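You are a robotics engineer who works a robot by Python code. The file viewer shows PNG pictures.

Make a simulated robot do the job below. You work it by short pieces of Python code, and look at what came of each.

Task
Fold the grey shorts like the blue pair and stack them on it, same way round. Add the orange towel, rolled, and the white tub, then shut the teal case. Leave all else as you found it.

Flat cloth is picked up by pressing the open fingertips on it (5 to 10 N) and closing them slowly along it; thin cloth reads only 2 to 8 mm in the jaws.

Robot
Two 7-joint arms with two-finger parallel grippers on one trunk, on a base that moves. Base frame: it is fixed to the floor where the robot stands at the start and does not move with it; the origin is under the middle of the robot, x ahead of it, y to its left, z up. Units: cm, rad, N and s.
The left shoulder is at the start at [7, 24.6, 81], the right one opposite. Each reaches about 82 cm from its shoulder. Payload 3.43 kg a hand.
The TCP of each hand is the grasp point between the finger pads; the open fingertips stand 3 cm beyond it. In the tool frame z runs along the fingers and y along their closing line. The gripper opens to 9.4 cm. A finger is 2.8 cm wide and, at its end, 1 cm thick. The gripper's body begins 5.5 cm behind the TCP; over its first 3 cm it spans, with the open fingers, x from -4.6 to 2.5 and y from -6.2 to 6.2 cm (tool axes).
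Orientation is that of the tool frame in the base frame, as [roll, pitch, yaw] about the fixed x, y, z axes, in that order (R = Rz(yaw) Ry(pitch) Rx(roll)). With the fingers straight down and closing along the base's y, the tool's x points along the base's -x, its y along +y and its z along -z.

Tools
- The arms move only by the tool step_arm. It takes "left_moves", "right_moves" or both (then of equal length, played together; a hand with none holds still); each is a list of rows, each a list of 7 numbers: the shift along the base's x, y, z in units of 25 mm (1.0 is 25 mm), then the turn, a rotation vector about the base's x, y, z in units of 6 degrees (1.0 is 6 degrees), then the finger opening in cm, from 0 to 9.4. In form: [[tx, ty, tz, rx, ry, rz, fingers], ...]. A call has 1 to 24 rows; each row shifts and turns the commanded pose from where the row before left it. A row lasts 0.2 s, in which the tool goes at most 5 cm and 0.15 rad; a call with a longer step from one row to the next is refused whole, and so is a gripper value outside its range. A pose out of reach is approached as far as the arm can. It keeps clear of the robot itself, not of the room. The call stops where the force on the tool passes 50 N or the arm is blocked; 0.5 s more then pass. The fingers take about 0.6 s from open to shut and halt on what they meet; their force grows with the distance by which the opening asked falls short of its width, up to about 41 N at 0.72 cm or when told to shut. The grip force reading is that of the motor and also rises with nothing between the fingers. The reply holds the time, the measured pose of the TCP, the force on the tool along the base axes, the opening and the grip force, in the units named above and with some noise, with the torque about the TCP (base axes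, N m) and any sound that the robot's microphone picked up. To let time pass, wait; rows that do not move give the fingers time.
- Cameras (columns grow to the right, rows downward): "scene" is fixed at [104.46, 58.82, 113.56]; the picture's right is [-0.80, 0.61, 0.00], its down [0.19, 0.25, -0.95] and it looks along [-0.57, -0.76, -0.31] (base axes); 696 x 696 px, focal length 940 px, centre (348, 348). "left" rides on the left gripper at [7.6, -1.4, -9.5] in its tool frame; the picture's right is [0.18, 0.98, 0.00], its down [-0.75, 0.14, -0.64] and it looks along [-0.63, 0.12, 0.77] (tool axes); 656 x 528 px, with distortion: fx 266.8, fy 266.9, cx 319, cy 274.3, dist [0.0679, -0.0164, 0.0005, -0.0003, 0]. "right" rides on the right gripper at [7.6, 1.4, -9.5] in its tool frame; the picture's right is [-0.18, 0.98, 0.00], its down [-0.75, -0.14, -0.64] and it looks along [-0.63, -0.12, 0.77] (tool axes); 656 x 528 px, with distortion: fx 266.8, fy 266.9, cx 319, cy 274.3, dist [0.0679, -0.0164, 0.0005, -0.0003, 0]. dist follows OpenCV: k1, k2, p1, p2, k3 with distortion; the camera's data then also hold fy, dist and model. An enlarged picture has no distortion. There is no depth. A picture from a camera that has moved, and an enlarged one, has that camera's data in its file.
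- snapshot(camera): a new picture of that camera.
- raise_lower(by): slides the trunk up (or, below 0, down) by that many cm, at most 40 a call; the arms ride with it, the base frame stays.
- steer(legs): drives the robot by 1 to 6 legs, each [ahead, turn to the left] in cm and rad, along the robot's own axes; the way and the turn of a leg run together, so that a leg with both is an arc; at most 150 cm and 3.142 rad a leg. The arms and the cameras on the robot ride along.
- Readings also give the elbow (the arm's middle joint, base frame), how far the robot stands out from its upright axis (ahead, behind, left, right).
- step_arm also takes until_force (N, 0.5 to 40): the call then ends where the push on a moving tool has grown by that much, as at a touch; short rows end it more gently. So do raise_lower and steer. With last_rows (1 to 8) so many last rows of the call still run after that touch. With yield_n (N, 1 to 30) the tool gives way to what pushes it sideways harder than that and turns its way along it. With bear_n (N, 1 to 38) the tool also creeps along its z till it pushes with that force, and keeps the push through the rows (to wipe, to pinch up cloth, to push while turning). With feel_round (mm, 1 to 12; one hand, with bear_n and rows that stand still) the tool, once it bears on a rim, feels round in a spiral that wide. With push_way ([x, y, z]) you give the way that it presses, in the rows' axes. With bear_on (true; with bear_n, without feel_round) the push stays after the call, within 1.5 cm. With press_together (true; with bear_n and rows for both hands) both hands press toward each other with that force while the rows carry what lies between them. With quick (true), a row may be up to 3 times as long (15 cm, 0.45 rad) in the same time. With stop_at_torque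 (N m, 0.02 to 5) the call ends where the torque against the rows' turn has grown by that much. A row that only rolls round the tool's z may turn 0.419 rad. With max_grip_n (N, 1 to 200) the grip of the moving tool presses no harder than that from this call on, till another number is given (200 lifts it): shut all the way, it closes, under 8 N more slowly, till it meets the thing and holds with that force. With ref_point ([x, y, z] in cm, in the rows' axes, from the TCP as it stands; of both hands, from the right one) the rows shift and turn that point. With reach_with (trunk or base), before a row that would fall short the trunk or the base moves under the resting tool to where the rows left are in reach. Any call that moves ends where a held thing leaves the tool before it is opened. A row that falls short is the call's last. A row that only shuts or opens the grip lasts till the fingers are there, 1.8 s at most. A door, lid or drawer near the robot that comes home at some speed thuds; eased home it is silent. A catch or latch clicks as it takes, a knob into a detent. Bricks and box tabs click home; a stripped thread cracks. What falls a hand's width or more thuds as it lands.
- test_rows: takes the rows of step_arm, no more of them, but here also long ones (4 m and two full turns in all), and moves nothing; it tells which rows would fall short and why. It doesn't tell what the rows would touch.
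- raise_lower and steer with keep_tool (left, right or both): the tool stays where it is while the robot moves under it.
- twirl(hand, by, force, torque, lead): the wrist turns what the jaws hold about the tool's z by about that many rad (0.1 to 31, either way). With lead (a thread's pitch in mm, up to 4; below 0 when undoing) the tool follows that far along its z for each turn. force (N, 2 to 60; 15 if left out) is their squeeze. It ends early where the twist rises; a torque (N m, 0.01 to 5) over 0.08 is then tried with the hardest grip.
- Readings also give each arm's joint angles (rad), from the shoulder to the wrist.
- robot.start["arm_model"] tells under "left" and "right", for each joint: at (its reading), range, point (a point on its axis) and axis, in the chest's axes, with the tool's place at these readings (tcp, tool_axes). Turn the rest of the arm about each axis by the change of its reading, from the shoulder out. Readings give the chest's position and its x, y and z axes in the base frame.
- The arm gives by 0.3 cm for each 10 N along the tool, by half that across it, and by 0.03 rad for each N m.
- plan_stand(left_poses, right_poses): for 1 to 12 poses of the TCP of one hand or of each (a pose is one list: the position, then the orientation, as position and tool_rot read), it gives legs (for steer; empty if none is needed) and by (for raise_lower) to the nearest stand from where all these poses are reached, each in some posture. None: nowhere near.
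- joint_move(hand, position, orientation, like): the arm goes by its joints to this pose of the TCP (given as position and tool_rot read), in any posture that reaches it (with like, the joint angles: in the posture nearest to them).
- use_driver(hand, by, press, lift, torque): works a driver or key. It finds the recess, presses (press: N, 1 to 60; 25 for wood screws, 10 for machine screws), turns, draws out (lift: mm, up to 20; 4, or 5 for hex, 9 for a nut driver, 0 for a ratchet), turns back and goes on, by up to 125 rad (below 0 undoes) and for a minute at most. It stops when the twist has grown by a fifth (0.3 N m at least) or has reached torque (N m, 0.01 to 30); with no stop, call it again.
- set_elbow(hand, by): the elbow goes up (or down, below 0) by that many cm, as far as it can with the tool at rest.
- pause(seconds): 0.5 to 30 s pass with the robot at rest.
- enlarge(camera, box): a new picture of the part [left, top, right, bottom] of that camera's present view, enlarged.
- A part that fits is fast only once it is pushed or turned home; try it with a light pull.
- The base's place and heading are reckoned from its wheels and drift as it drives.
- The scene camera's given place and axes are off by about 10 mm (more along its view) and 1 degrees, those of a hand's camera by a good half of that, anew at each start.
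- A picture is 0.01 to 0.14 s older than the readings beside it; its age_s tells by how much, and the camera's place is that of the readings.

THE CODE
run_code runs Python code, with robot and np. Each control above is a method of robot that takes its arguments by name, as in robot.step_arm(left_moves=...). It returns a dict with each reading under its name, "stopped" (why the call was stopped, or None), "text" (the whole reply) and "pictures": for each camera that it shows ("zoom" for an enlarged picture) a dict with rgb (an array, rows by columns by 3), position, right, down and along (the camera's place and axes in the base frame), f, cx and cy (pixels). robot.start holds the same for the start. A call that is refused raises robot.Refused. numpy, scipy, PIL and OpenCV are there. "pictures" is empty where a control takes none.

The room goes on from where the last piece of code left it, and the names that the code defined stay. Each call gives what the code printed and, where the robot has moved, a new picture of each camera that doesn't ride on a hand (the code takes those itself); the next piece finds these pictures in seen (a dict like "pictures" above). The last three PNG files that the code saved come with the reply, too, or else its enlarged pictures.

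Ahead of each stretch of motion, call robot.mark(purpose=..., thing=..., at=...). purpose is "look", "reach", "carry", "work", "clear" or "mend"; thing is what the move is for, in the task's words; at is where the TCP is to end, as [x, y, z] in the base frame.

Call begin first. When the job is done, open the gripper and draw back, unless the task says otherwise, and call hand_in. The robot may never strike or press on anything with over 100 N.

Request:
begin()

```text
The code runs in /workdir/runs/start0.
time: 0.0
left_position: [50.56, 20.83, 94.78]
left_tool_rot: [-3.142, 0.0, -3.142]
left_ft_force: [0.0, 0.0, 0.0]
left_moment: [0.0, 0.0, 0.0]
left_grip_width: 9.41
left_finger_force: 0.1
left_joint angles: [2.641, 0.44, 0.831, 1.215, 0.147, -2.269, 1.333]
left_elbow: [21.8, 35.0, 103.8]
right_position: [39.15, -16.26, 103.03]
right_tool_rot: [3.14, 0.002, -3.14]
right_ft_force: [0.0, 0.0, 0.0]
right_moment: [0.0, 0.0, 0.0]
right_grip_width: 9.41
right_finger_force: 0.1
right_joint angles: [2.81, 0.483, 1.059, 1.332, 0.534, -2.66, 1.894]
right_elbow: [17.1, -35.8, 105.9]
trunk travel left (down, up): [-39.0, 45.0]
robot x, y, heading: [-0.09, 0.07, 0.003]
stands out: [56.0, 27.0, 43.0, 44.0]
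chest position: [0.01, 0.0, 80.95]
chest axes: [[1.0, 0.0, -0.0001], [0.0, 1.0, 0.0], [0.0001, 0.0, 1.0]]
at 0 s; pictures: scene
```

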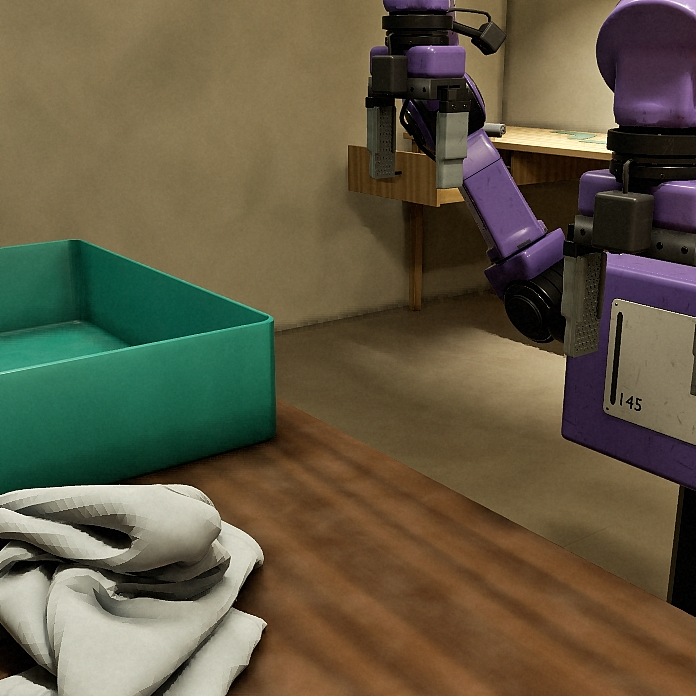

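```python
from PIL import Image
import json
print(robot.start.keys())
print(robot.start['arm_model'])
P={}
for c in ['left','right']:
    r=robot.snapshot(camera=c)
    p=r['pictures'][c]
    P[c]=p
    print(c,{k:v for k,v in p.items() if k!='rgb'})
    Image.fromarray(p['rgb']).save(f'{c}0.png')
print({k:v for k,v in robot.start['pictures']['scene'].items() if k!='rgb'})
```

```text
dict_keys(['stopped', 'text', 'time', 'left_position', 'left_tool_rot', 'left_ft_force', 'left_moment', 'left_grip_width', 'left_finger_force', 'left_joint angles', 'left_elbow', 'right_position', 'right_tool_rot', 'right_ft_force', 'right_moment', 'right_grip_width', 'right_finger_force', 'right_joint angles', 'right_elbow', 'trunk travel left (down, up)', 'robot x, y, heading', 'stands out', 'chest position', 'chest axes', 'pictures', 'arm_model'])
{'left': {'at': [2.64068, 0.43965, 0.83113, 1.21527, 0.14748, -2.26823, 1.33413], 'range': [[-1.15192, 2.96706], [-0.40143, 2.56563], [-2.56563, 2.56563], [0.03491, 2.51327], [-2.86234, 2.86234], [-2.86234, 2.86234], [-3.00197, 3.00197]], 'point': [[6.99, 17.71, 0.01], [6.99, 24.63, 0.01], [10.76, 28.32, 6.9], [21.77, 34.97, 22.85], [31.28, 31.72, 27.58], [50.54, 20.83, 32.85], [50.54, 20.83, 27.35]], 'axis': [[0.0, -1.0, 0.0], [-0.8772, 0.0, 0.4801], [-0.4344, -0.4256, -0.7938], [0.5103, 0.61, -0.6063], [-0.847, 0.4785, -0.2314], [-0.8418, -0.2028, 0.5003], [0.0001, 0.0003, 1.0]], 'slides': [False, False, False, False, False, False, False], 'tcp': [50.54, 20.83, 13.85], 'tool_axes': [[-1.0, 0.0001, 0.0001], [0.0001, 1.0, -0.0003], [-0.0001, -0.0003, -1.0]]}, 'right': {'at': [2.81033, 0.48433, 1.05907, 1.33169, 0.53425, -2.66006, 1.89403], 'range': [[-1.15192, 2.96706], [-0.40143, 2.56563], [-2.56563, 2.56563], [0.03491, 2.51327], [-2.86234, 2.86234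], [-2.86234, 2.86234], [-3.00197, 3.00197]], 'point': [[6.99, -17.71, 0.01], [6.99, -24.63, 0.01], [9.49, -28.67, 7.28], [17.09, -35.82, 24.91], [24.41, -30.86, 31.62], [39.11, -16.32, 41.09], [39.12, -16.31, 35.59]], 'axis': [[0.0, -1.0, 0.0], [0.9457, 0.0, -0.3251], [0.2877, -0.4656, 0.8369], [-0.7505, 0.4333, 0.4991], [0.6462, 0.6395, 0.4165], [0.8214, 0.2769, -0.4986], [0.0011, 0.0022, -1.0]], 'slides': [False, False, False, False, False, False, False], 'tcp': [39.13, -16.28, 22.09], 'tool_axes': [[-1.0, -0.001, -0.0011], [-0.001, 1.0, 0.0022], [0.0011, 0.0022, -1.0]]}}
left {'position': array([ 42.89,  19.37, 104.3 ]), 'right': array([-1.831e-01,  9.831e-01,  8.000e-04]), 'down': array([0.7538, 0.1399, 0.642 ]), 'along': array([ 0.631 ,  0.1182, -0.7667]), 'f': 266.8, 'cx': 319.0, 'cy': 274.3, 'fy': 266.9, 'dist': array([ 0.0679, -0.0164,  0.0005, -0.0003,  0.    ]), 'model': 'radial', 'age_s': 0.021}
right {'position': array([ 31.49, -14.91, 112.61]), 'right': array([0.1841, 0.9829, 0.0034]), 'down': array([ 0.753 , -0.1432,  0.6423]), 'along': array([ 0.6318, -0.1157, -0.7665]), 'f': 266.8, 'cx': 319.0, 'cy': 274.3, 'fy': 266.9, 'dist': array([ 0.0679, -0.0164,  0.0005, -0.0003,  0.    ]), 'model': 'radial', 'age_s': 0.017}
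{'position': array([104.46,  58.82, 113.56]), 'right': array([-0.7958,  0.6056,  0.    ]), 'down': array([ 0.1906,  0.2504, -0.9492]), 'along': array([-0.5748, -0.7554, -0.3147]), 'f': 940.2, 'cx': 348.0, 'cy': 348.0, 'age_s': 0.026}
at 0 s; pictures: left0.png, right0.png
```

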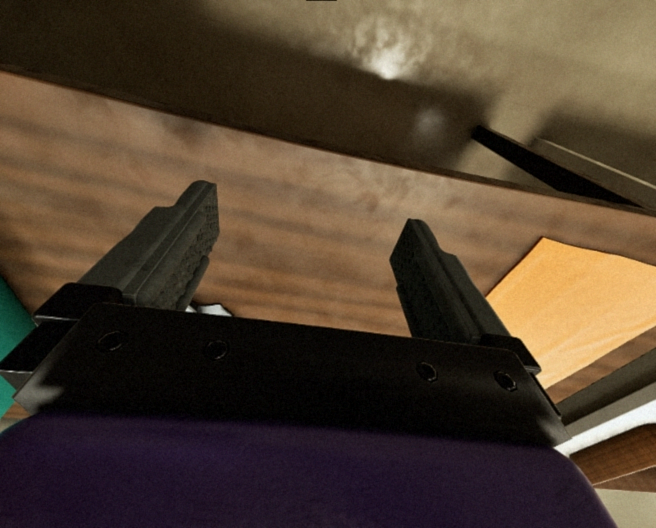

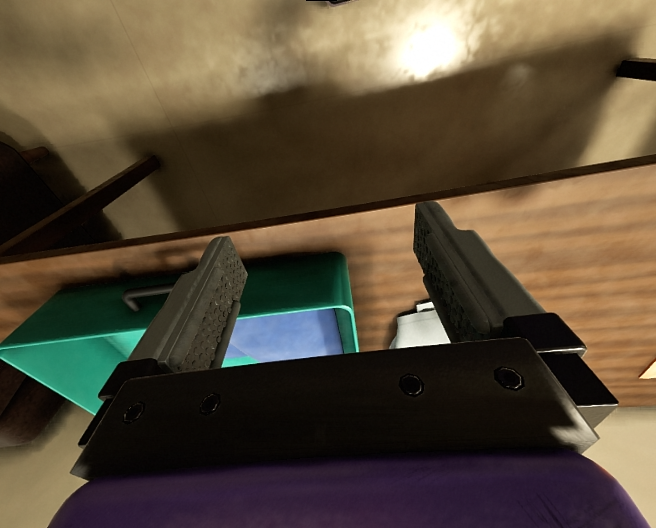

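```python
import cv2, time
from scipy.spatial.transform import Rotation as Rot
def ray(p,u,v):
    if 'dist' in p and p.get('dist') is not None:
        K=np.array([[p['f'],0,p['cx']],[0,p.get('fy',p['f']),p['cy']],[0,0,1.]])
        x,y=cv2.undistortPointsIter(np.array([[[u,v]]],float),K,np.array(p['dist'],float),None,None,(3,50,1e-9))[0,0]
    else:
        x,y=(u-p['cx'])/p['f'],(v-p['cy'])/p.get('fy',p['f'])
    d=x*np.array(p['right'])+y*np.array(p['down'])+np.array(p['along'])
    return np.array(p['position'],float),d/np.linalg.norm(d)
def onz(p,u,v,z):
    o,d=ray(p,u,v); return o+d*(z-o[2])/d[2]
def tri(*obs):
    A=np.zeros((3,3));b=np.zeros(3);rs=[]
    for p,u,v in obs:
        o,d=ray(p,u,v);M=np.eye(3)-np.outer(d,d);A+=M;b+=M@o;rs.append((o,M))
    X=np.linalg.solve(A,b)
    return X.round(2),[round(float(np.linalg.norm(M@(X-o))),2) for o,M in rs]
def proj(p,X):
    X=np.atleast_2d(np.array(X,float))-np.array(p['position'])
    x=X@np.array(p['right']);y=X@np.array(p['down']);z=X@np.array(p['along'])
    x=x/z;y=y/z
    if 'dist' in p and p.get('dist') is not None:
        k1,k2,p1,p2,k3=p['dist'];r2=x*x+y*y
        s=1+k1*r2+k2*r2*r2+k3*r2**3
        x,y=x*s+2*p1*x*y+p2*(r2+2*x*x),y*s+p1*(r2+2*y*y)+2*p2*x*y
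        bad=(r2>3.5)|(z<=0)
    else: bad=z<=0
    uv=np.stack([x*p['f']+p['cx'],y*p.get('fy',p['f'])+p['cy']],1)
    uv[bad]=-1000
    return uv
S0=robot.start['pictures']['scene']
print('case top corner',tri((S0,272,318),(P['right'],349,306)))
print('case bottom corner',tri((S0,276,438),(P['right'],343,254)))
print('case top other corner',tri((S0,76,239),(P['right'],0,349)))
for z in (72,75,78):
    print(z,[onz(S0,*q,z).round(1) for q in [(280,400),(696,617)]],[onz(P['right'],*q,z).round(1) for q in [(0,263),(330,217),(655,165)]],[onz(P['left'],*q,z).round(1) for q in [(0,70),(330,152),(655,215)]])
r=robot.enlarge(camera='scene',box=[0,400,296,696])
```

```text
case top corner (array([ 57.59, -15.47,  87.88]), [0.41, 0.41])
case bottom corner (array([ 57.88, -15.27,  75.42]), [0.61, 0.61])
case top other corner (array([ 56.85, -66.36,  87.43]), [0.58, 0.58])
72 [array([ 47.1, -30.1,  72. ]), array([46.7, 26.2, 72. ])] [array([ 51.6, -77. ,  72. ]), array([ 53. , -16.9,  72. ]), array([54. , 29.4, 72. ])] [array([50.7, -9.1, 72. ]), array([51.5, 22.3, 72. ]), array([52.1, 64.4, 72. ])]
75 [array([ 51.3, -23.7,  75. ]), array([50.9, 28.6, 75. ])] [array([ 50.1, -72.4,  75. ]), array([ 51.4, -16.8,  75. ]), array([52.3, 26.1, 75. ])] [array([49.9, -6.4, 75. ]), array([50.7, 22. , 75. ]), array([51.2, 60.2, 75. ])]
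78 [array([ 55.4, -17.2,  78. ]), array([55. , 30.9, 78. ])] [array([ 48.6, -67.8,  78. ]), array([ 49.8, -16.6,  78. ]), array([50.7, 22.9, 78. ])] [array([49.2, -3.8, 78. ]), array([49.9, 21.7, 78. ]), array([50.4, 56. , 78. ])]
at 0 s; pictures: 004_zoom.png
```

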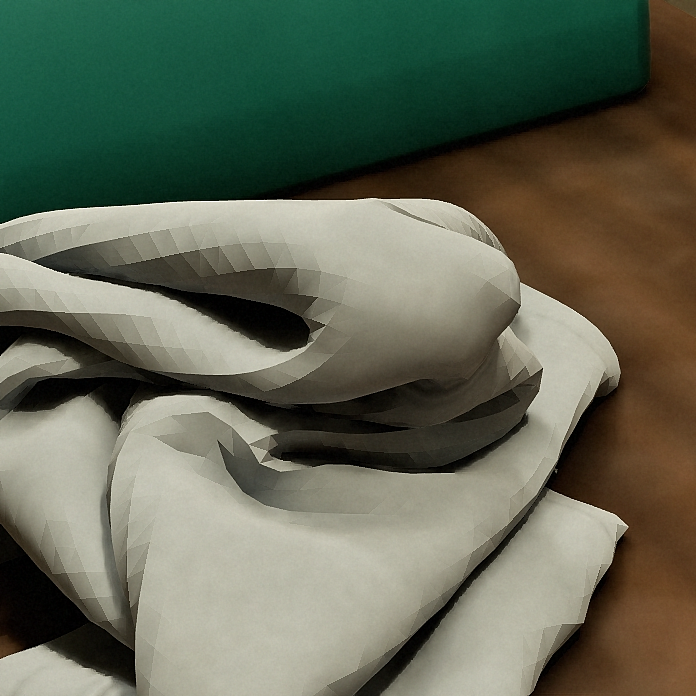

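```python
def snap(c,name=None,rot=True,scale=1.5):
    p=robot.snapshot(camera=c)['pictures'][c]
    if name:
        im=Image.fromarray(p['rgb'])
        im.save(name+'.png')
    return p
robot.mark(purpose='look',thing='table with shorts, towel, tub and case',at=[50.6,20.8,126.8])
r=robot.raise_lower(by=32)
print(r['text'])
L1=snap('left','L1');R1=snap('right','R1')
```

```text
time: 4.5
left_position: [50.56, 20.83, 126.7]
left_tool_rot: [-3.142, 0.0, -3.142]
left_ft_force: [-1.0, -0.8, 0.0]
left_moment: [0.12, -0.11, 0.0]
left_grip_width: 9.41
left_finger_force: 0.1
left_joint angles: [2.639, 0.443, 0.836, 1.218, 0.143, -2.267, 1.337]
left_elbow: [21.8, 35.1, 135.8]
right_position: [39.17, -16.23, 134.97]
right_tool_rot: [3.14, 0.0, -3.14]
right_ft_force: [-0.1, -0.1, -0.2]
right_moment: [0.03, 0.0, -0.02]
right_grip_width: 9.41
right_finger_force: 0.1
right_joint angles: [2.81, 0.485, 1.059, 1.335, 0.531, -2.655, 1.892]
right_elbow: [17.1, -35.8, 137.9]
trunk travel left (down, up): [-71.0, 13.0]
robot x, y, heading: [-0.09, 0.07, 0.003]
stands out: [56.0, 27.0, 43.0, 44.0]
chest position: [0.02, -0.0, 112.97]
chest axes: [[1.0, 0.0, -0.0002], [0.0, 1.0, 0.0], [0.0002, 0.0, 1.0]]
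at 5 s; pictures: scene, L1.png, R1.png
```

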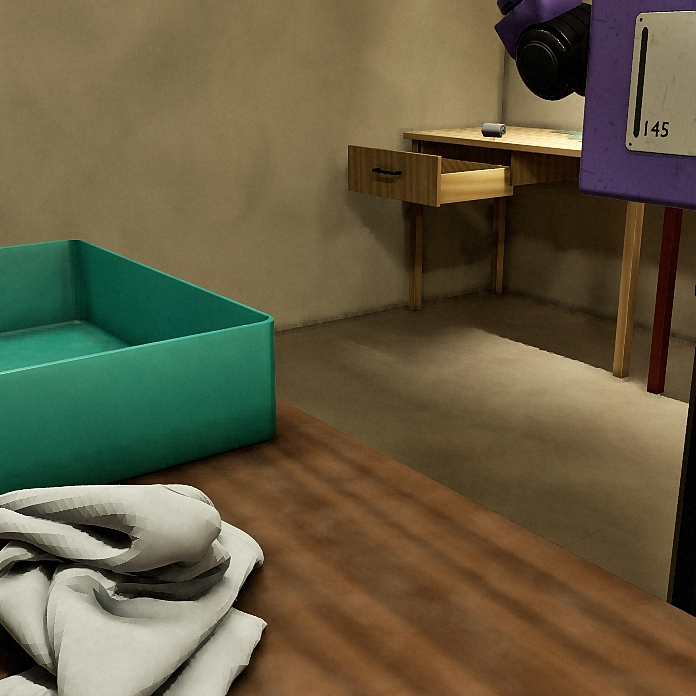

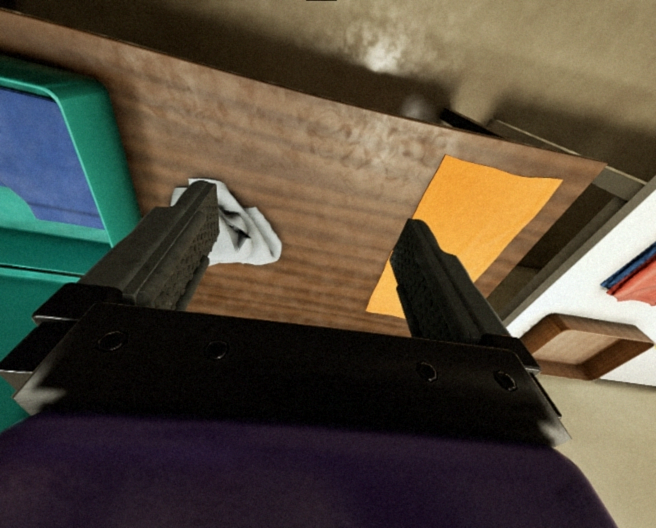

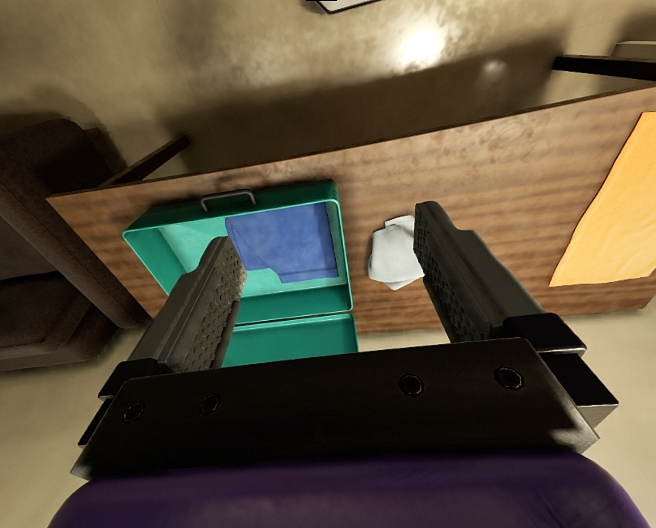

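```python
def zoom(c,box,name=None,rot=False):
    p=robot.enlarge(camera=c,box=box)['pictures']['zoom']
    if name:
        im=Image.fromarray(p['rgb'])
        if rot: im=im.rotate(180)
        im.save(name+'.png')
    return p
def ortho(p,z,xr,yr,s=8,name=None,grid=10):
    # picture: up = +x, left = +y
    xs=np.arange(xr[1],xr[0],-1/s);ys=np.arange(yr[1],yr[0],-1/s)
    X,Y=np.meshgrid(xs,ys,indexing='ij')
    uv=proj(p,np.stack([X.ravel(),Y.ravel(),np.full(X.size,z)],1)).astype(np.float32)
    im=cv2.remap(np.ascontiguousarray(p['rgb']),uv[:,0].reshape(X.shape),uv[:,1].reshape(X.shape),cv2.INTER_CUBIC)
    if grid:
        ov=im.copy()
        for x in range(int(np.ceil(xr[0]/grid)*grid),int(xr[1])+1,grid):
            r=int(round((xr[1]-x)*s));cv2.line(ov,(0,r),(im.shape[1],r),(255,255,0),1)
        for y in range(int(np.ceil(yr[0]/grid)*grid),int(yr[1])+1,grid):
            c=int(round((yr[1]-y)*s));cv2.line(ov,(c,0),(c,im.shape[0]),(255,255,0),1)
        im=cv2.addWeighted(ov,0.3,im,0.7,0)
        for x in range(int(np.ceil(xr[0]/grid)*grid),int(xr[1])+1,grid):
            r=int(round((xr[1]-x)*s));cv2.putText(im,str(x),(2,r-2),0,0.4,(255,255,0),1)
        for y in range(int(np.ceil(yr[0]/grid)*grid),int(yr[1])+1,grid):
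            c=int(round((yr[1]-y)*s));cv2.putText(im,str(y),(c+2,12),0,0.4,(255,255,0),1)
    if name: Image.fromarray(im).save(name+'.png')
    return im
Zb=zoom('right',[205,170,365,330],'zblue',rot=True)
print({k:v for k,v in Zb.items() if k!='rgb'},Zb['rgb'].shape)
Zl=zoom('left',[456,180,656,400],'zleft',rot=True)
Zs=zoom('scene',[340,70,620,250],'zdesk')
```

```text
{'position': array([ 31.54, -14.87, 144.55]), 'right': array([0.184 , 0.9829, 0.0034]), 'down': array([ 0.7532, -0.1432,  0.6421]), 'along': array([ 0.6317, -0.1155, -0.7666]), 'f': 887.0, 'cx': 438.8, 'cy': 343.1, 'age_s': 0.016} (527, 656, 3)
at 5 s; pictures: zblue.png, zleft.png, zdesk.png
```

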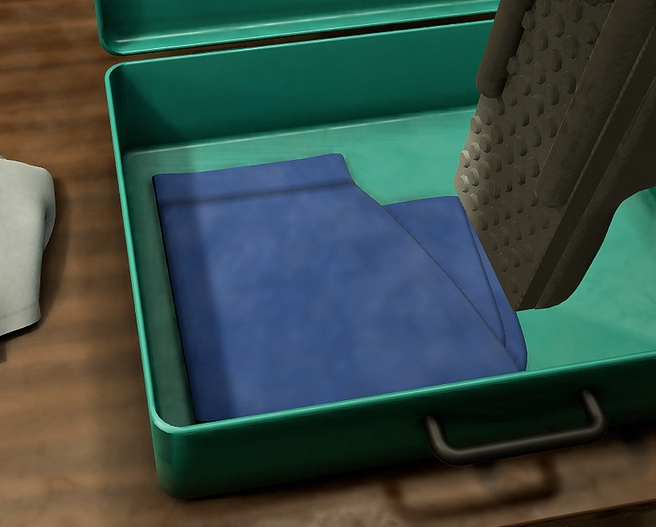

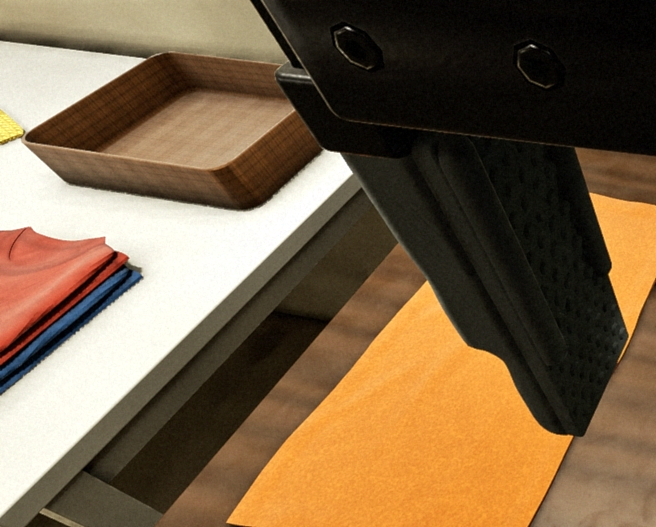

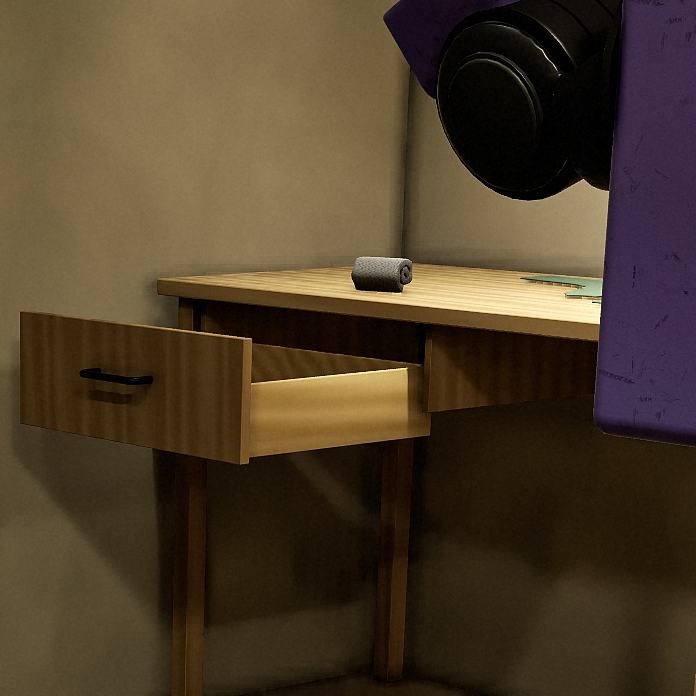

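```python
ortho(R1,75,(40,135),(-110,110),5,'oR1');ortho(L1,75,(40,135),(-60,170),5,'oL1');ortho(Zb,76.5,(50,100),(-70,-10),14,'oZb',grid=5);
```

```text
at 5 s; pictures: oR1.png, oL1.png, oZb.png
```

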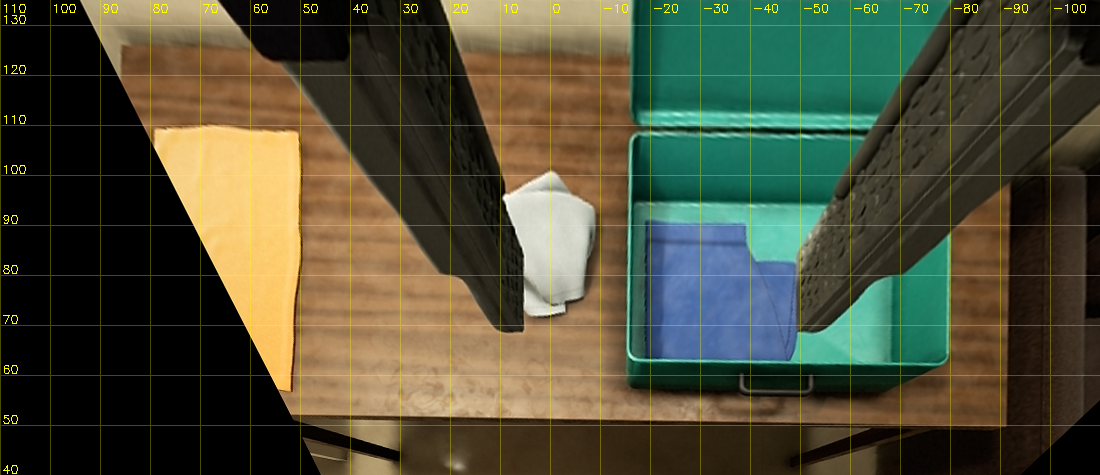

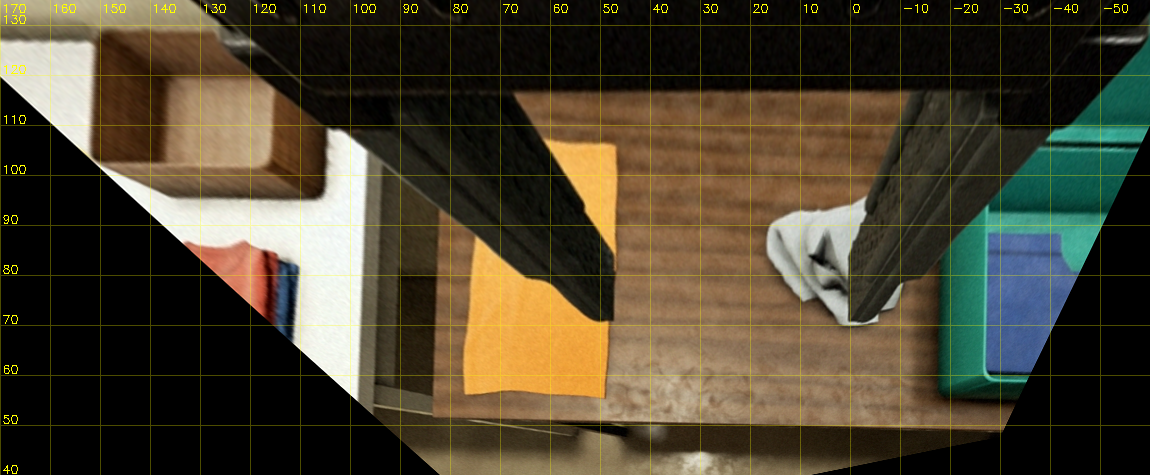

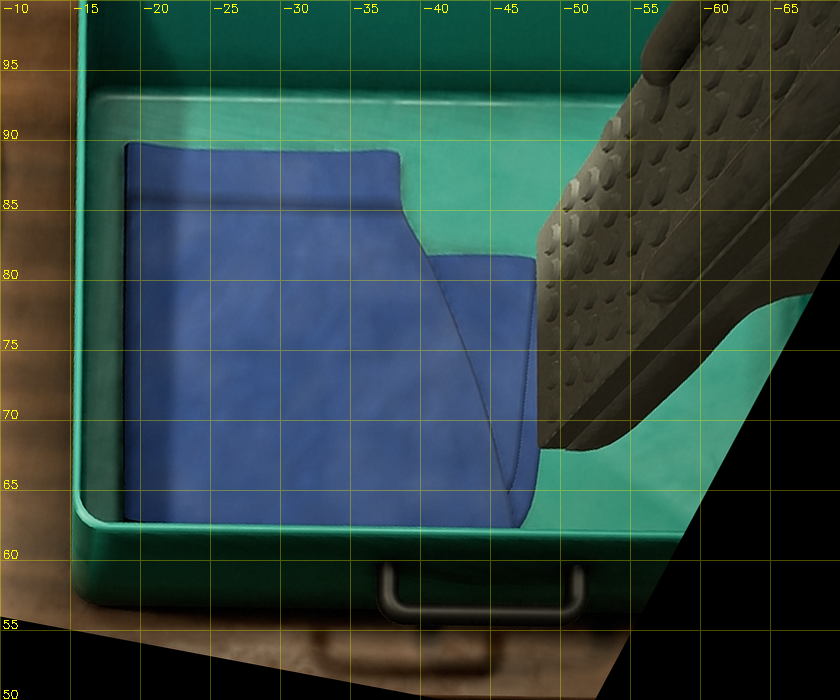

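```python
S1=seen['scene']
S1s=dict(S1);S1s['position']=np.array(S1['position'])-[0,0,32]
print('chest corner at start',tri((S0,563,437),(S1s,580,192)))
print('legs',onz(R1,187,140,0),onz(R1,553,63,0),onz(L1,442,113,0),onz(P['right'],158,160,0),onz(P['right'],617,68,0))
print(tri((R1,187,140),(P['right'],158,160)),tri((R1,553,63),(P['right'],617,68)))
print('base',onz(R1,330,13,20),onz(R1,380,0,20),onz(R1,330,13,30))
z1=zoom('right',[250,0,450,120],'z1',rot=True)
z2=zoom('right',[20,130,260,360],'z2',rot=True)
z3=zoom('left',[150,160,300,290],'z3',rot=True)
```

```text
chest corner at start (array([ 13.67, -14.24,  63.8 ]), [0.13, 0.13])
legs [ 54.82394352 -84.06220914   0.        ] [57.11750556 78.84359748  0.        ] [55.59988747 76.0425917   0.        ] [ 54.4282306  -83.58593953   0.        ] [56.96688129 78.42598984  0.        ]
(array([ 55.39, -86.09,  -4.17]), [0.11, 0.11]) (array([57.52, 80.38, -2.36]), [0.02, 0.02])
base [25.50534686 -9.62687339 20.        ] [25.69978062  6.4653316  20.        ] [ 25.98986337 -10.047839    30.        ]
at 5 s; pictures: z1.png, z2.png, z3.png
```

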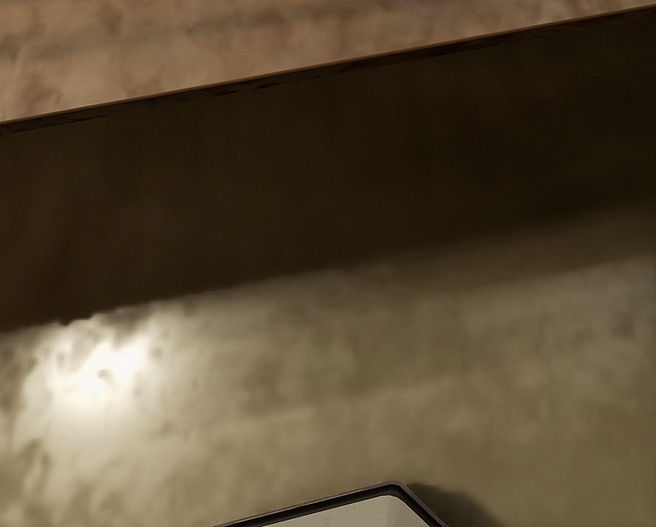

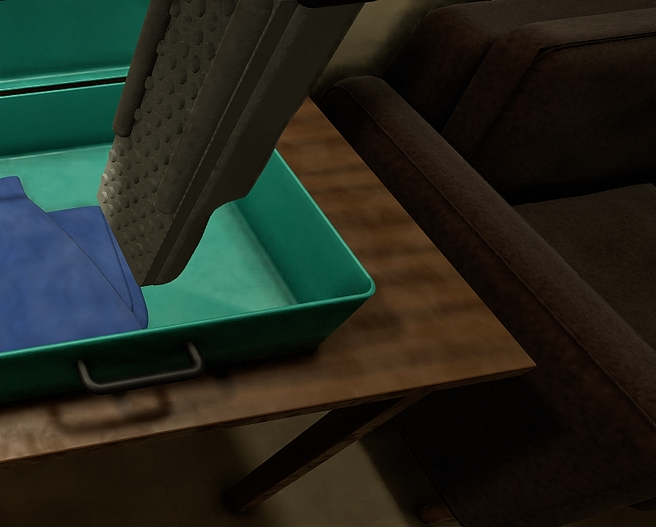

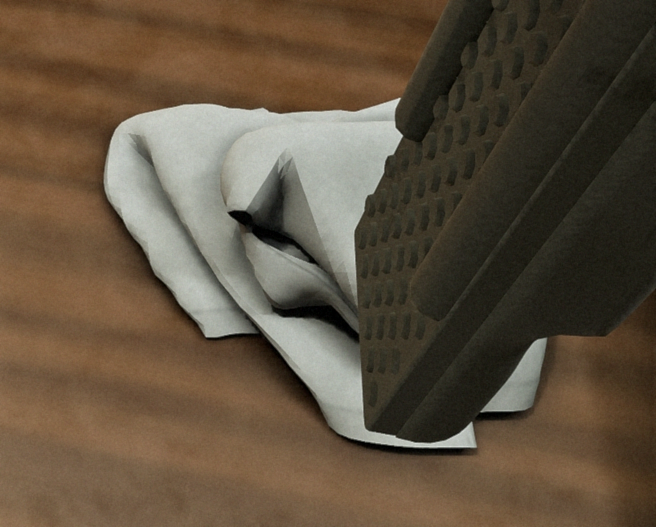

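```python
for q in [(668,600),(678,490)]:
    o,d=ray(S0,*q)
    print([ (o+d*(y-o[1])/d[1]).round(1) for y in (-10,-7,-4)])
o,d=ray(S1,696,400);print([ (o+d*(y-o[1])/d[1]).round(1) for y in (-10,-7,-4)])
AM=robot.start['arm_model']
def fk(h,q,full=False):
    m=AM[h];R=np.eye(3);t=np.zeros(3);pts=[];axs=[]
    for i in range(7):
        a=np.array(m['axis'][i],float);a/=np.linalg.norm(a);p=np.array(m['point'][i],float)
        pts.append(R@p+t);axs.append(R@a)
        Ri=Rot.from_rotvec(a*(q[i]-m['at'][i])).as_matrix()
        t=R@(p-Ri@p)+t;R=R@Ri
    T=R@np.array(m['tcp'])+t;Rt=R@np.array(m['tool_axes']).T
    if full: return T,Rt,np.array(pts),np.array(axs)
    return T,Rt
print(fk('left',r['left_joint angles']),fk('right',r['right_joint angles']))
print(robot.plan_stand(left_poses=[[60,40,76,np.pi,0,np.pi],[105,40,76,np.pi,0,np.pi]],right_poses=[[60,-5,76,np.pi,0,np.pi],[105,-5,76,np.pi,0,np.pi]])['text'])
```

```text
[array([ -8.9, -10. ,  32.3]), array([-4. , -7. , 35.9]), array([ 0.9, -4. , 39.4])]
[array([ -8. , -10. ,  51.1]), array([-3.1, -7. , 53.9]), array([ 1.8, -4. , 56.6])]
[array([ -9.8, -10. ,  64.7]), array([-4.8, -7. , 66.8]), array([ 0.2, -4. , 69. ])]
(array([50.53300631, 20.81905556, 13.81909776]), array([[-9.99999342e-01, -5.12998301e-04,  1.03622053e-03],
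       [-5.14276877e-04,  9.99999192e-01, -1.20509115e-03],
       [-1.03557136e-03, -1.20561322e-03, -9.99998787e-01]])) (array([ 39.11703182, -16.23406567,  22.00339327]), array([[-1.00000096e+00, -5.28873209e-04, -5.97134188e-06],
       [-5.31310230e-04,  9.99999933e-01,  2.38528267e-03],
       [ 6.90402130e-06,  2.38638524e-03, -1.00000018e+00]]))
legs: [[0.0, 0.278], [54.6, 0.0], [0.0, -0.278]]
by: 10.0
at 5 s; pictures: scene
```

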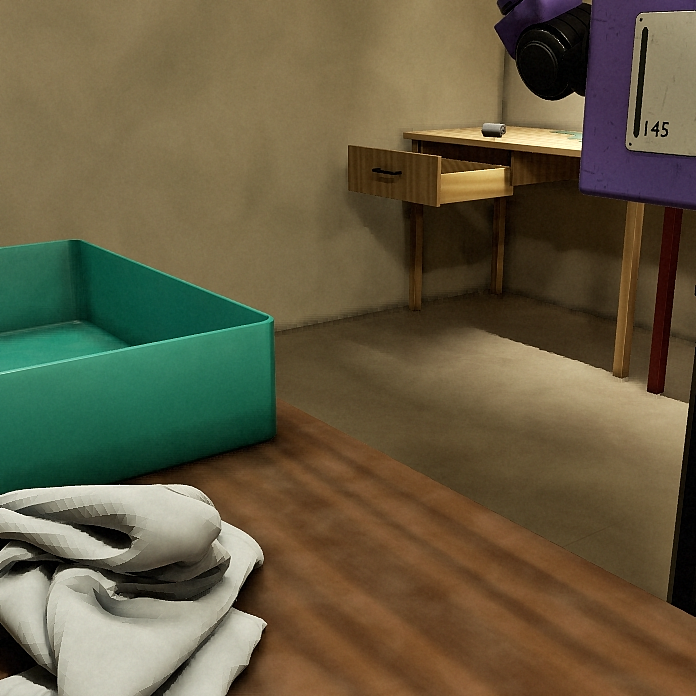

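```python
dx,dy=30,13
th=2*np.arctan2(dy,dx);Rr=dx/(2*np.sin(th));s=Rr*th
print(th,s)
robot.mark(purpose='reach',thing='grey shorts',at=[80.5,33.8,126.7])
r=robot.steer(legs=[[s,th],[s,-th]])
print(r['text'])
L2=snap('left','L2');R2=snap('right','R2')
```

```text
0.8178156579018508 16.8124026595592
time: 9.6
left_position: [81.36, 31.92, 126.77]
left_tool_rot: [-3.142, 0.0, 3.11]
left_ft_force: [-0.7, -0.7, -0.2]
left_moment: [0.08, -0.07, 0.0]
left_grip_width: 9.41
left_finger_force: 0.0
left_joint angles: [2.641, 0.44, 0.831, 1.216, 0.147, -2.267, 1.335]
left_elbow: [53.0, 47.0, 135.8]
right_position: [68.84, -4.83, 134.99]
right_tool_rot: [3.138, 0.0, 3.112]
right_ft_force: [-0.3, -0.3, -0.1]
right_moment: [0.03, -0.02, -0.01]
right_grip_width: 9.41
right_finger_force: 0.1
right_joint angles: [2.812, 0.483, 1.056, 1.333, 0.532, -2.656, 1.888]
right_elbow: [46.1, -23.6, 137.9]
trunk travel left (down, up): [-71.0, 13.0]
robot x, y, heading: [29.9, 12.29, -0.028]
stands out: [56.0, 27.0, 43.0, 44.0]
chest position: [30.2, 12.65, 112.97]
chest axes: [[0.9995, -0.0305, -0.0005], [0.0305, 0.9995, 0.0005], [0.0005, -0.0005, 1.0]]
at 10 s; pictures: scene, L2.png, R2.png
```

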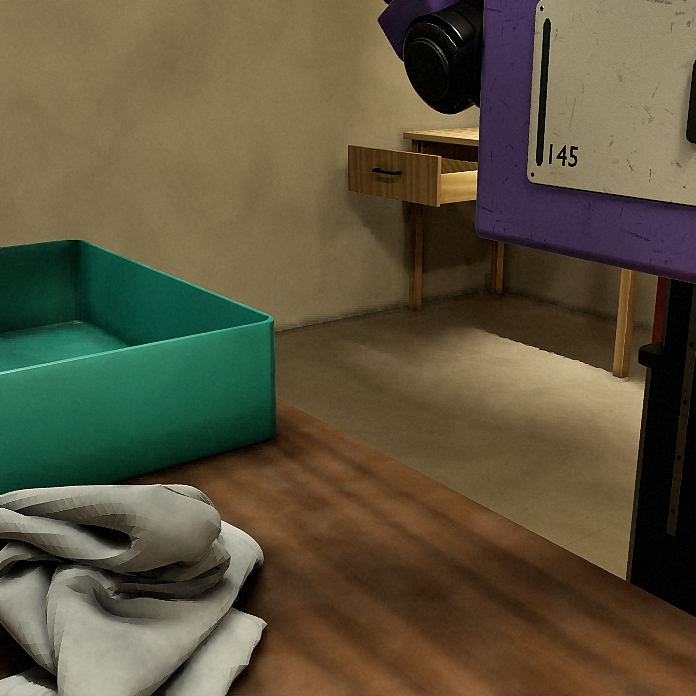

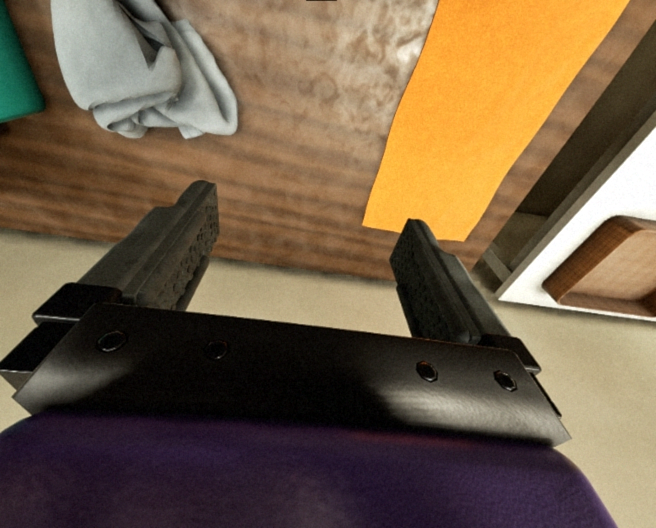

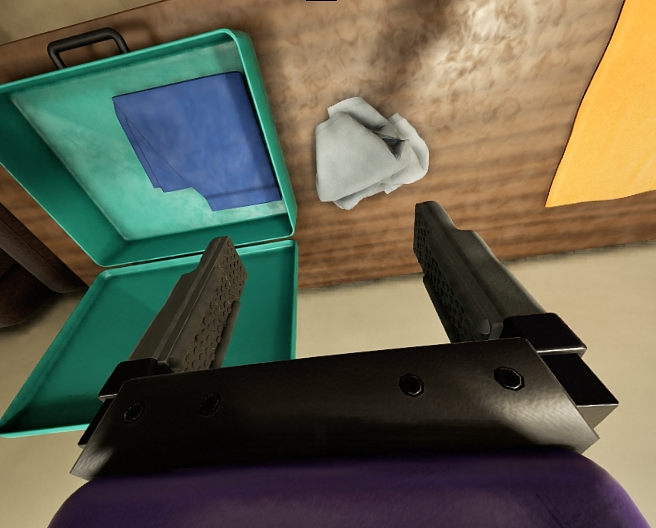

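```python
Zb2=zoom('right',[95,55,295,225],'zb2',rot=True)
ZgR=zoom('right',[300,85,445,215],'zgR',rot=True)
ZgL=zoom('left',[40,0,250,160],'zgL',rot=True)
```

```text
at 10 s; pictures: zb2.png, zgR.png, zgL.png
```

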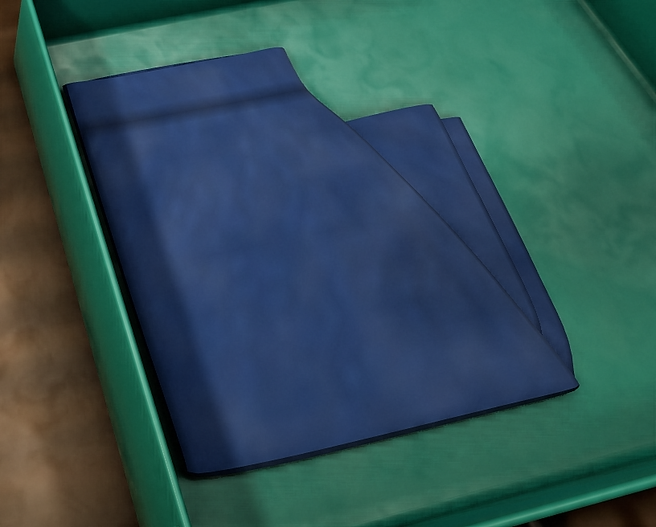

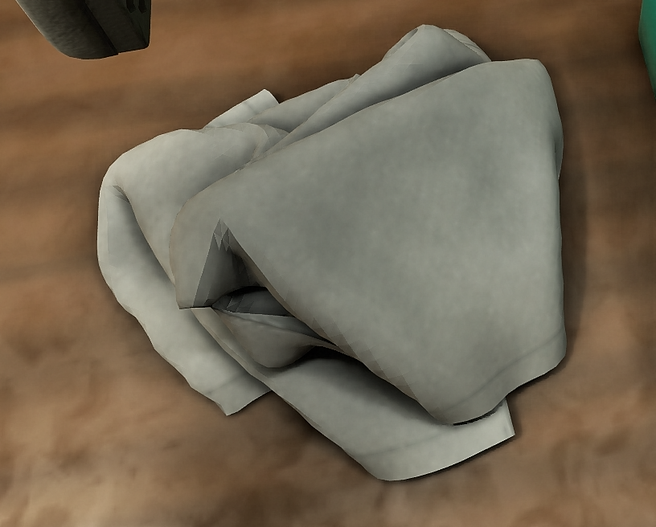

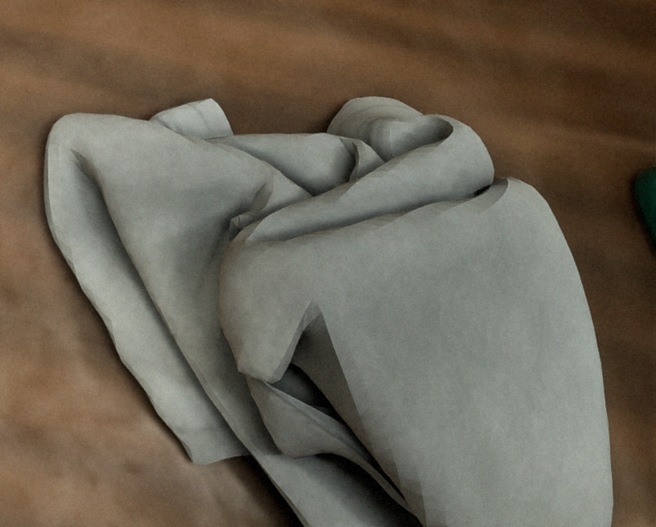

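```python
def avgzoom(c,box,n=4):
    ps=[robot.enlarge(camera=c,box=box)['pictures']['zoom'] for i in range(n)]
    p=dict(ps[0]);p['rgb']=np.mean([q['rgb'].astype(float) for q in ps],0).round().astype(np.uint8);return p
def enh(im,clip=3,up=1.5,rot=False,name=None):
    lab=cv2.cvtColor(np.ascontiguousarray(im),cv2.COLOR_RGB2LAB)
    lab[...,0]=cv2.createCLAHE(clip,(4,4)).apply(lab[...,0])
    o=cv2.cvtColor(lab,cv2.COLOR_LAB2RGB)
    o=cv2.resize(o,None,fx=up,fy=up,interpolation=cv2.INTER_CUBIC)
    if rot:o=o[::-1,::-1]
    if name:Image.fromarray(np.ascontiguousarray(o)).save(name+'.png')
    return o
ZgR=avgzoom('right',[308,90,436,214]);ZgL=avgzoom('left',[45,0,245,150])
enh(ZgR['rgb'],rot=True,name='a',up=1.6);enh(ZgL['rgb'],rot=True,name='b',up=1.6)
o=ortho(Zb2,77,(55,97),(-55,-12),20,grid=5);enh(o,name='c',up=1)
```

```text
at 10 s; pictures: a.png, b.png, c.png
```

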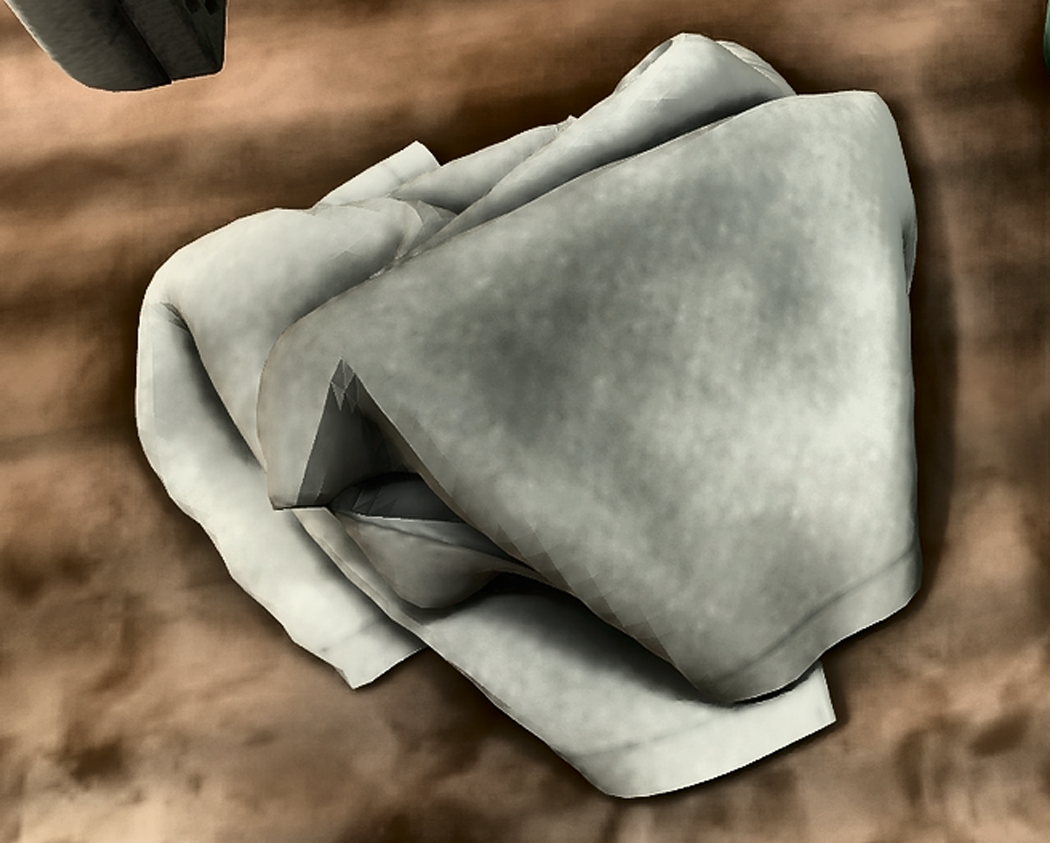

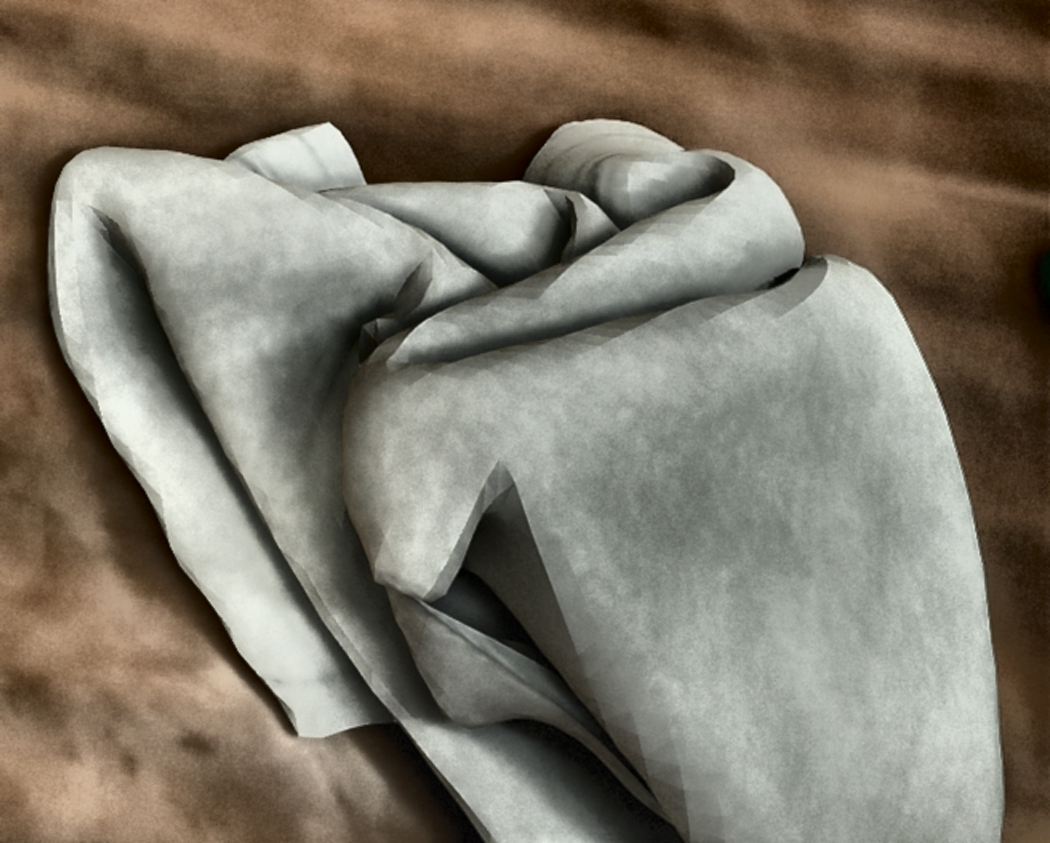

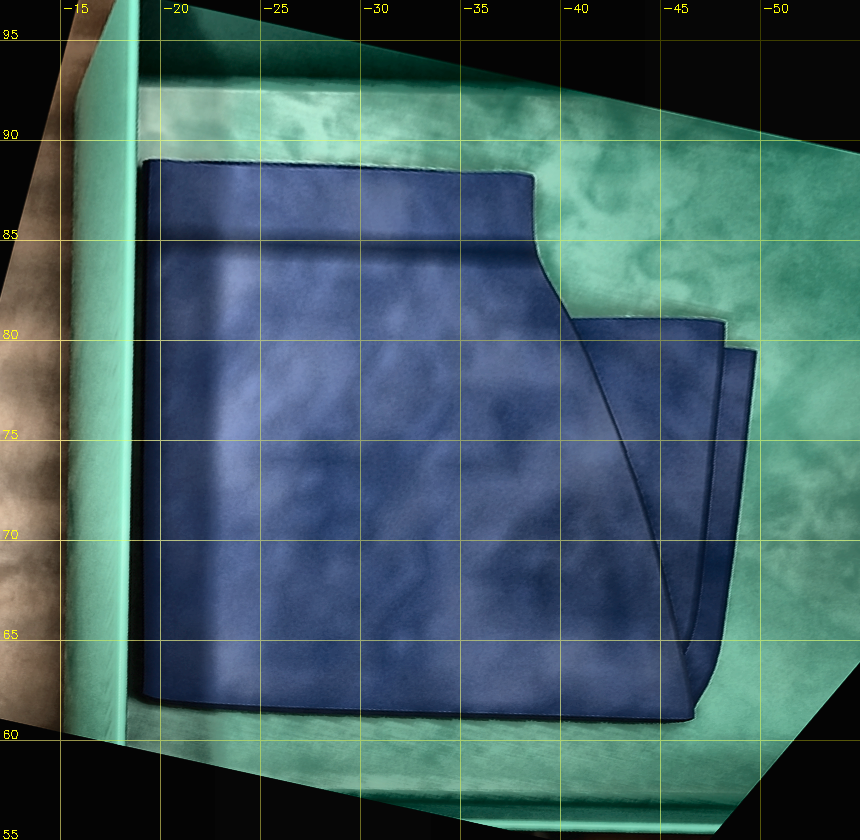

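```python
Za=avgzoom('left',[105,90,215,150],6);enh(Za['rgb'],rot=True,name='a',up=1.6,clip=2)
Zc=avgzoom('right',[325,165,410,215],6);enh(Zc['rgb'],rot=True,name='b',up=1.6,clip=2)
Zd=avgzoom('scene',[0,470,280,696],4);enh(Zd['rgb'],name='c',up=1.5,clip=2)
```

```text
at 10 s; pictures: a.png, b.png, c.png
```

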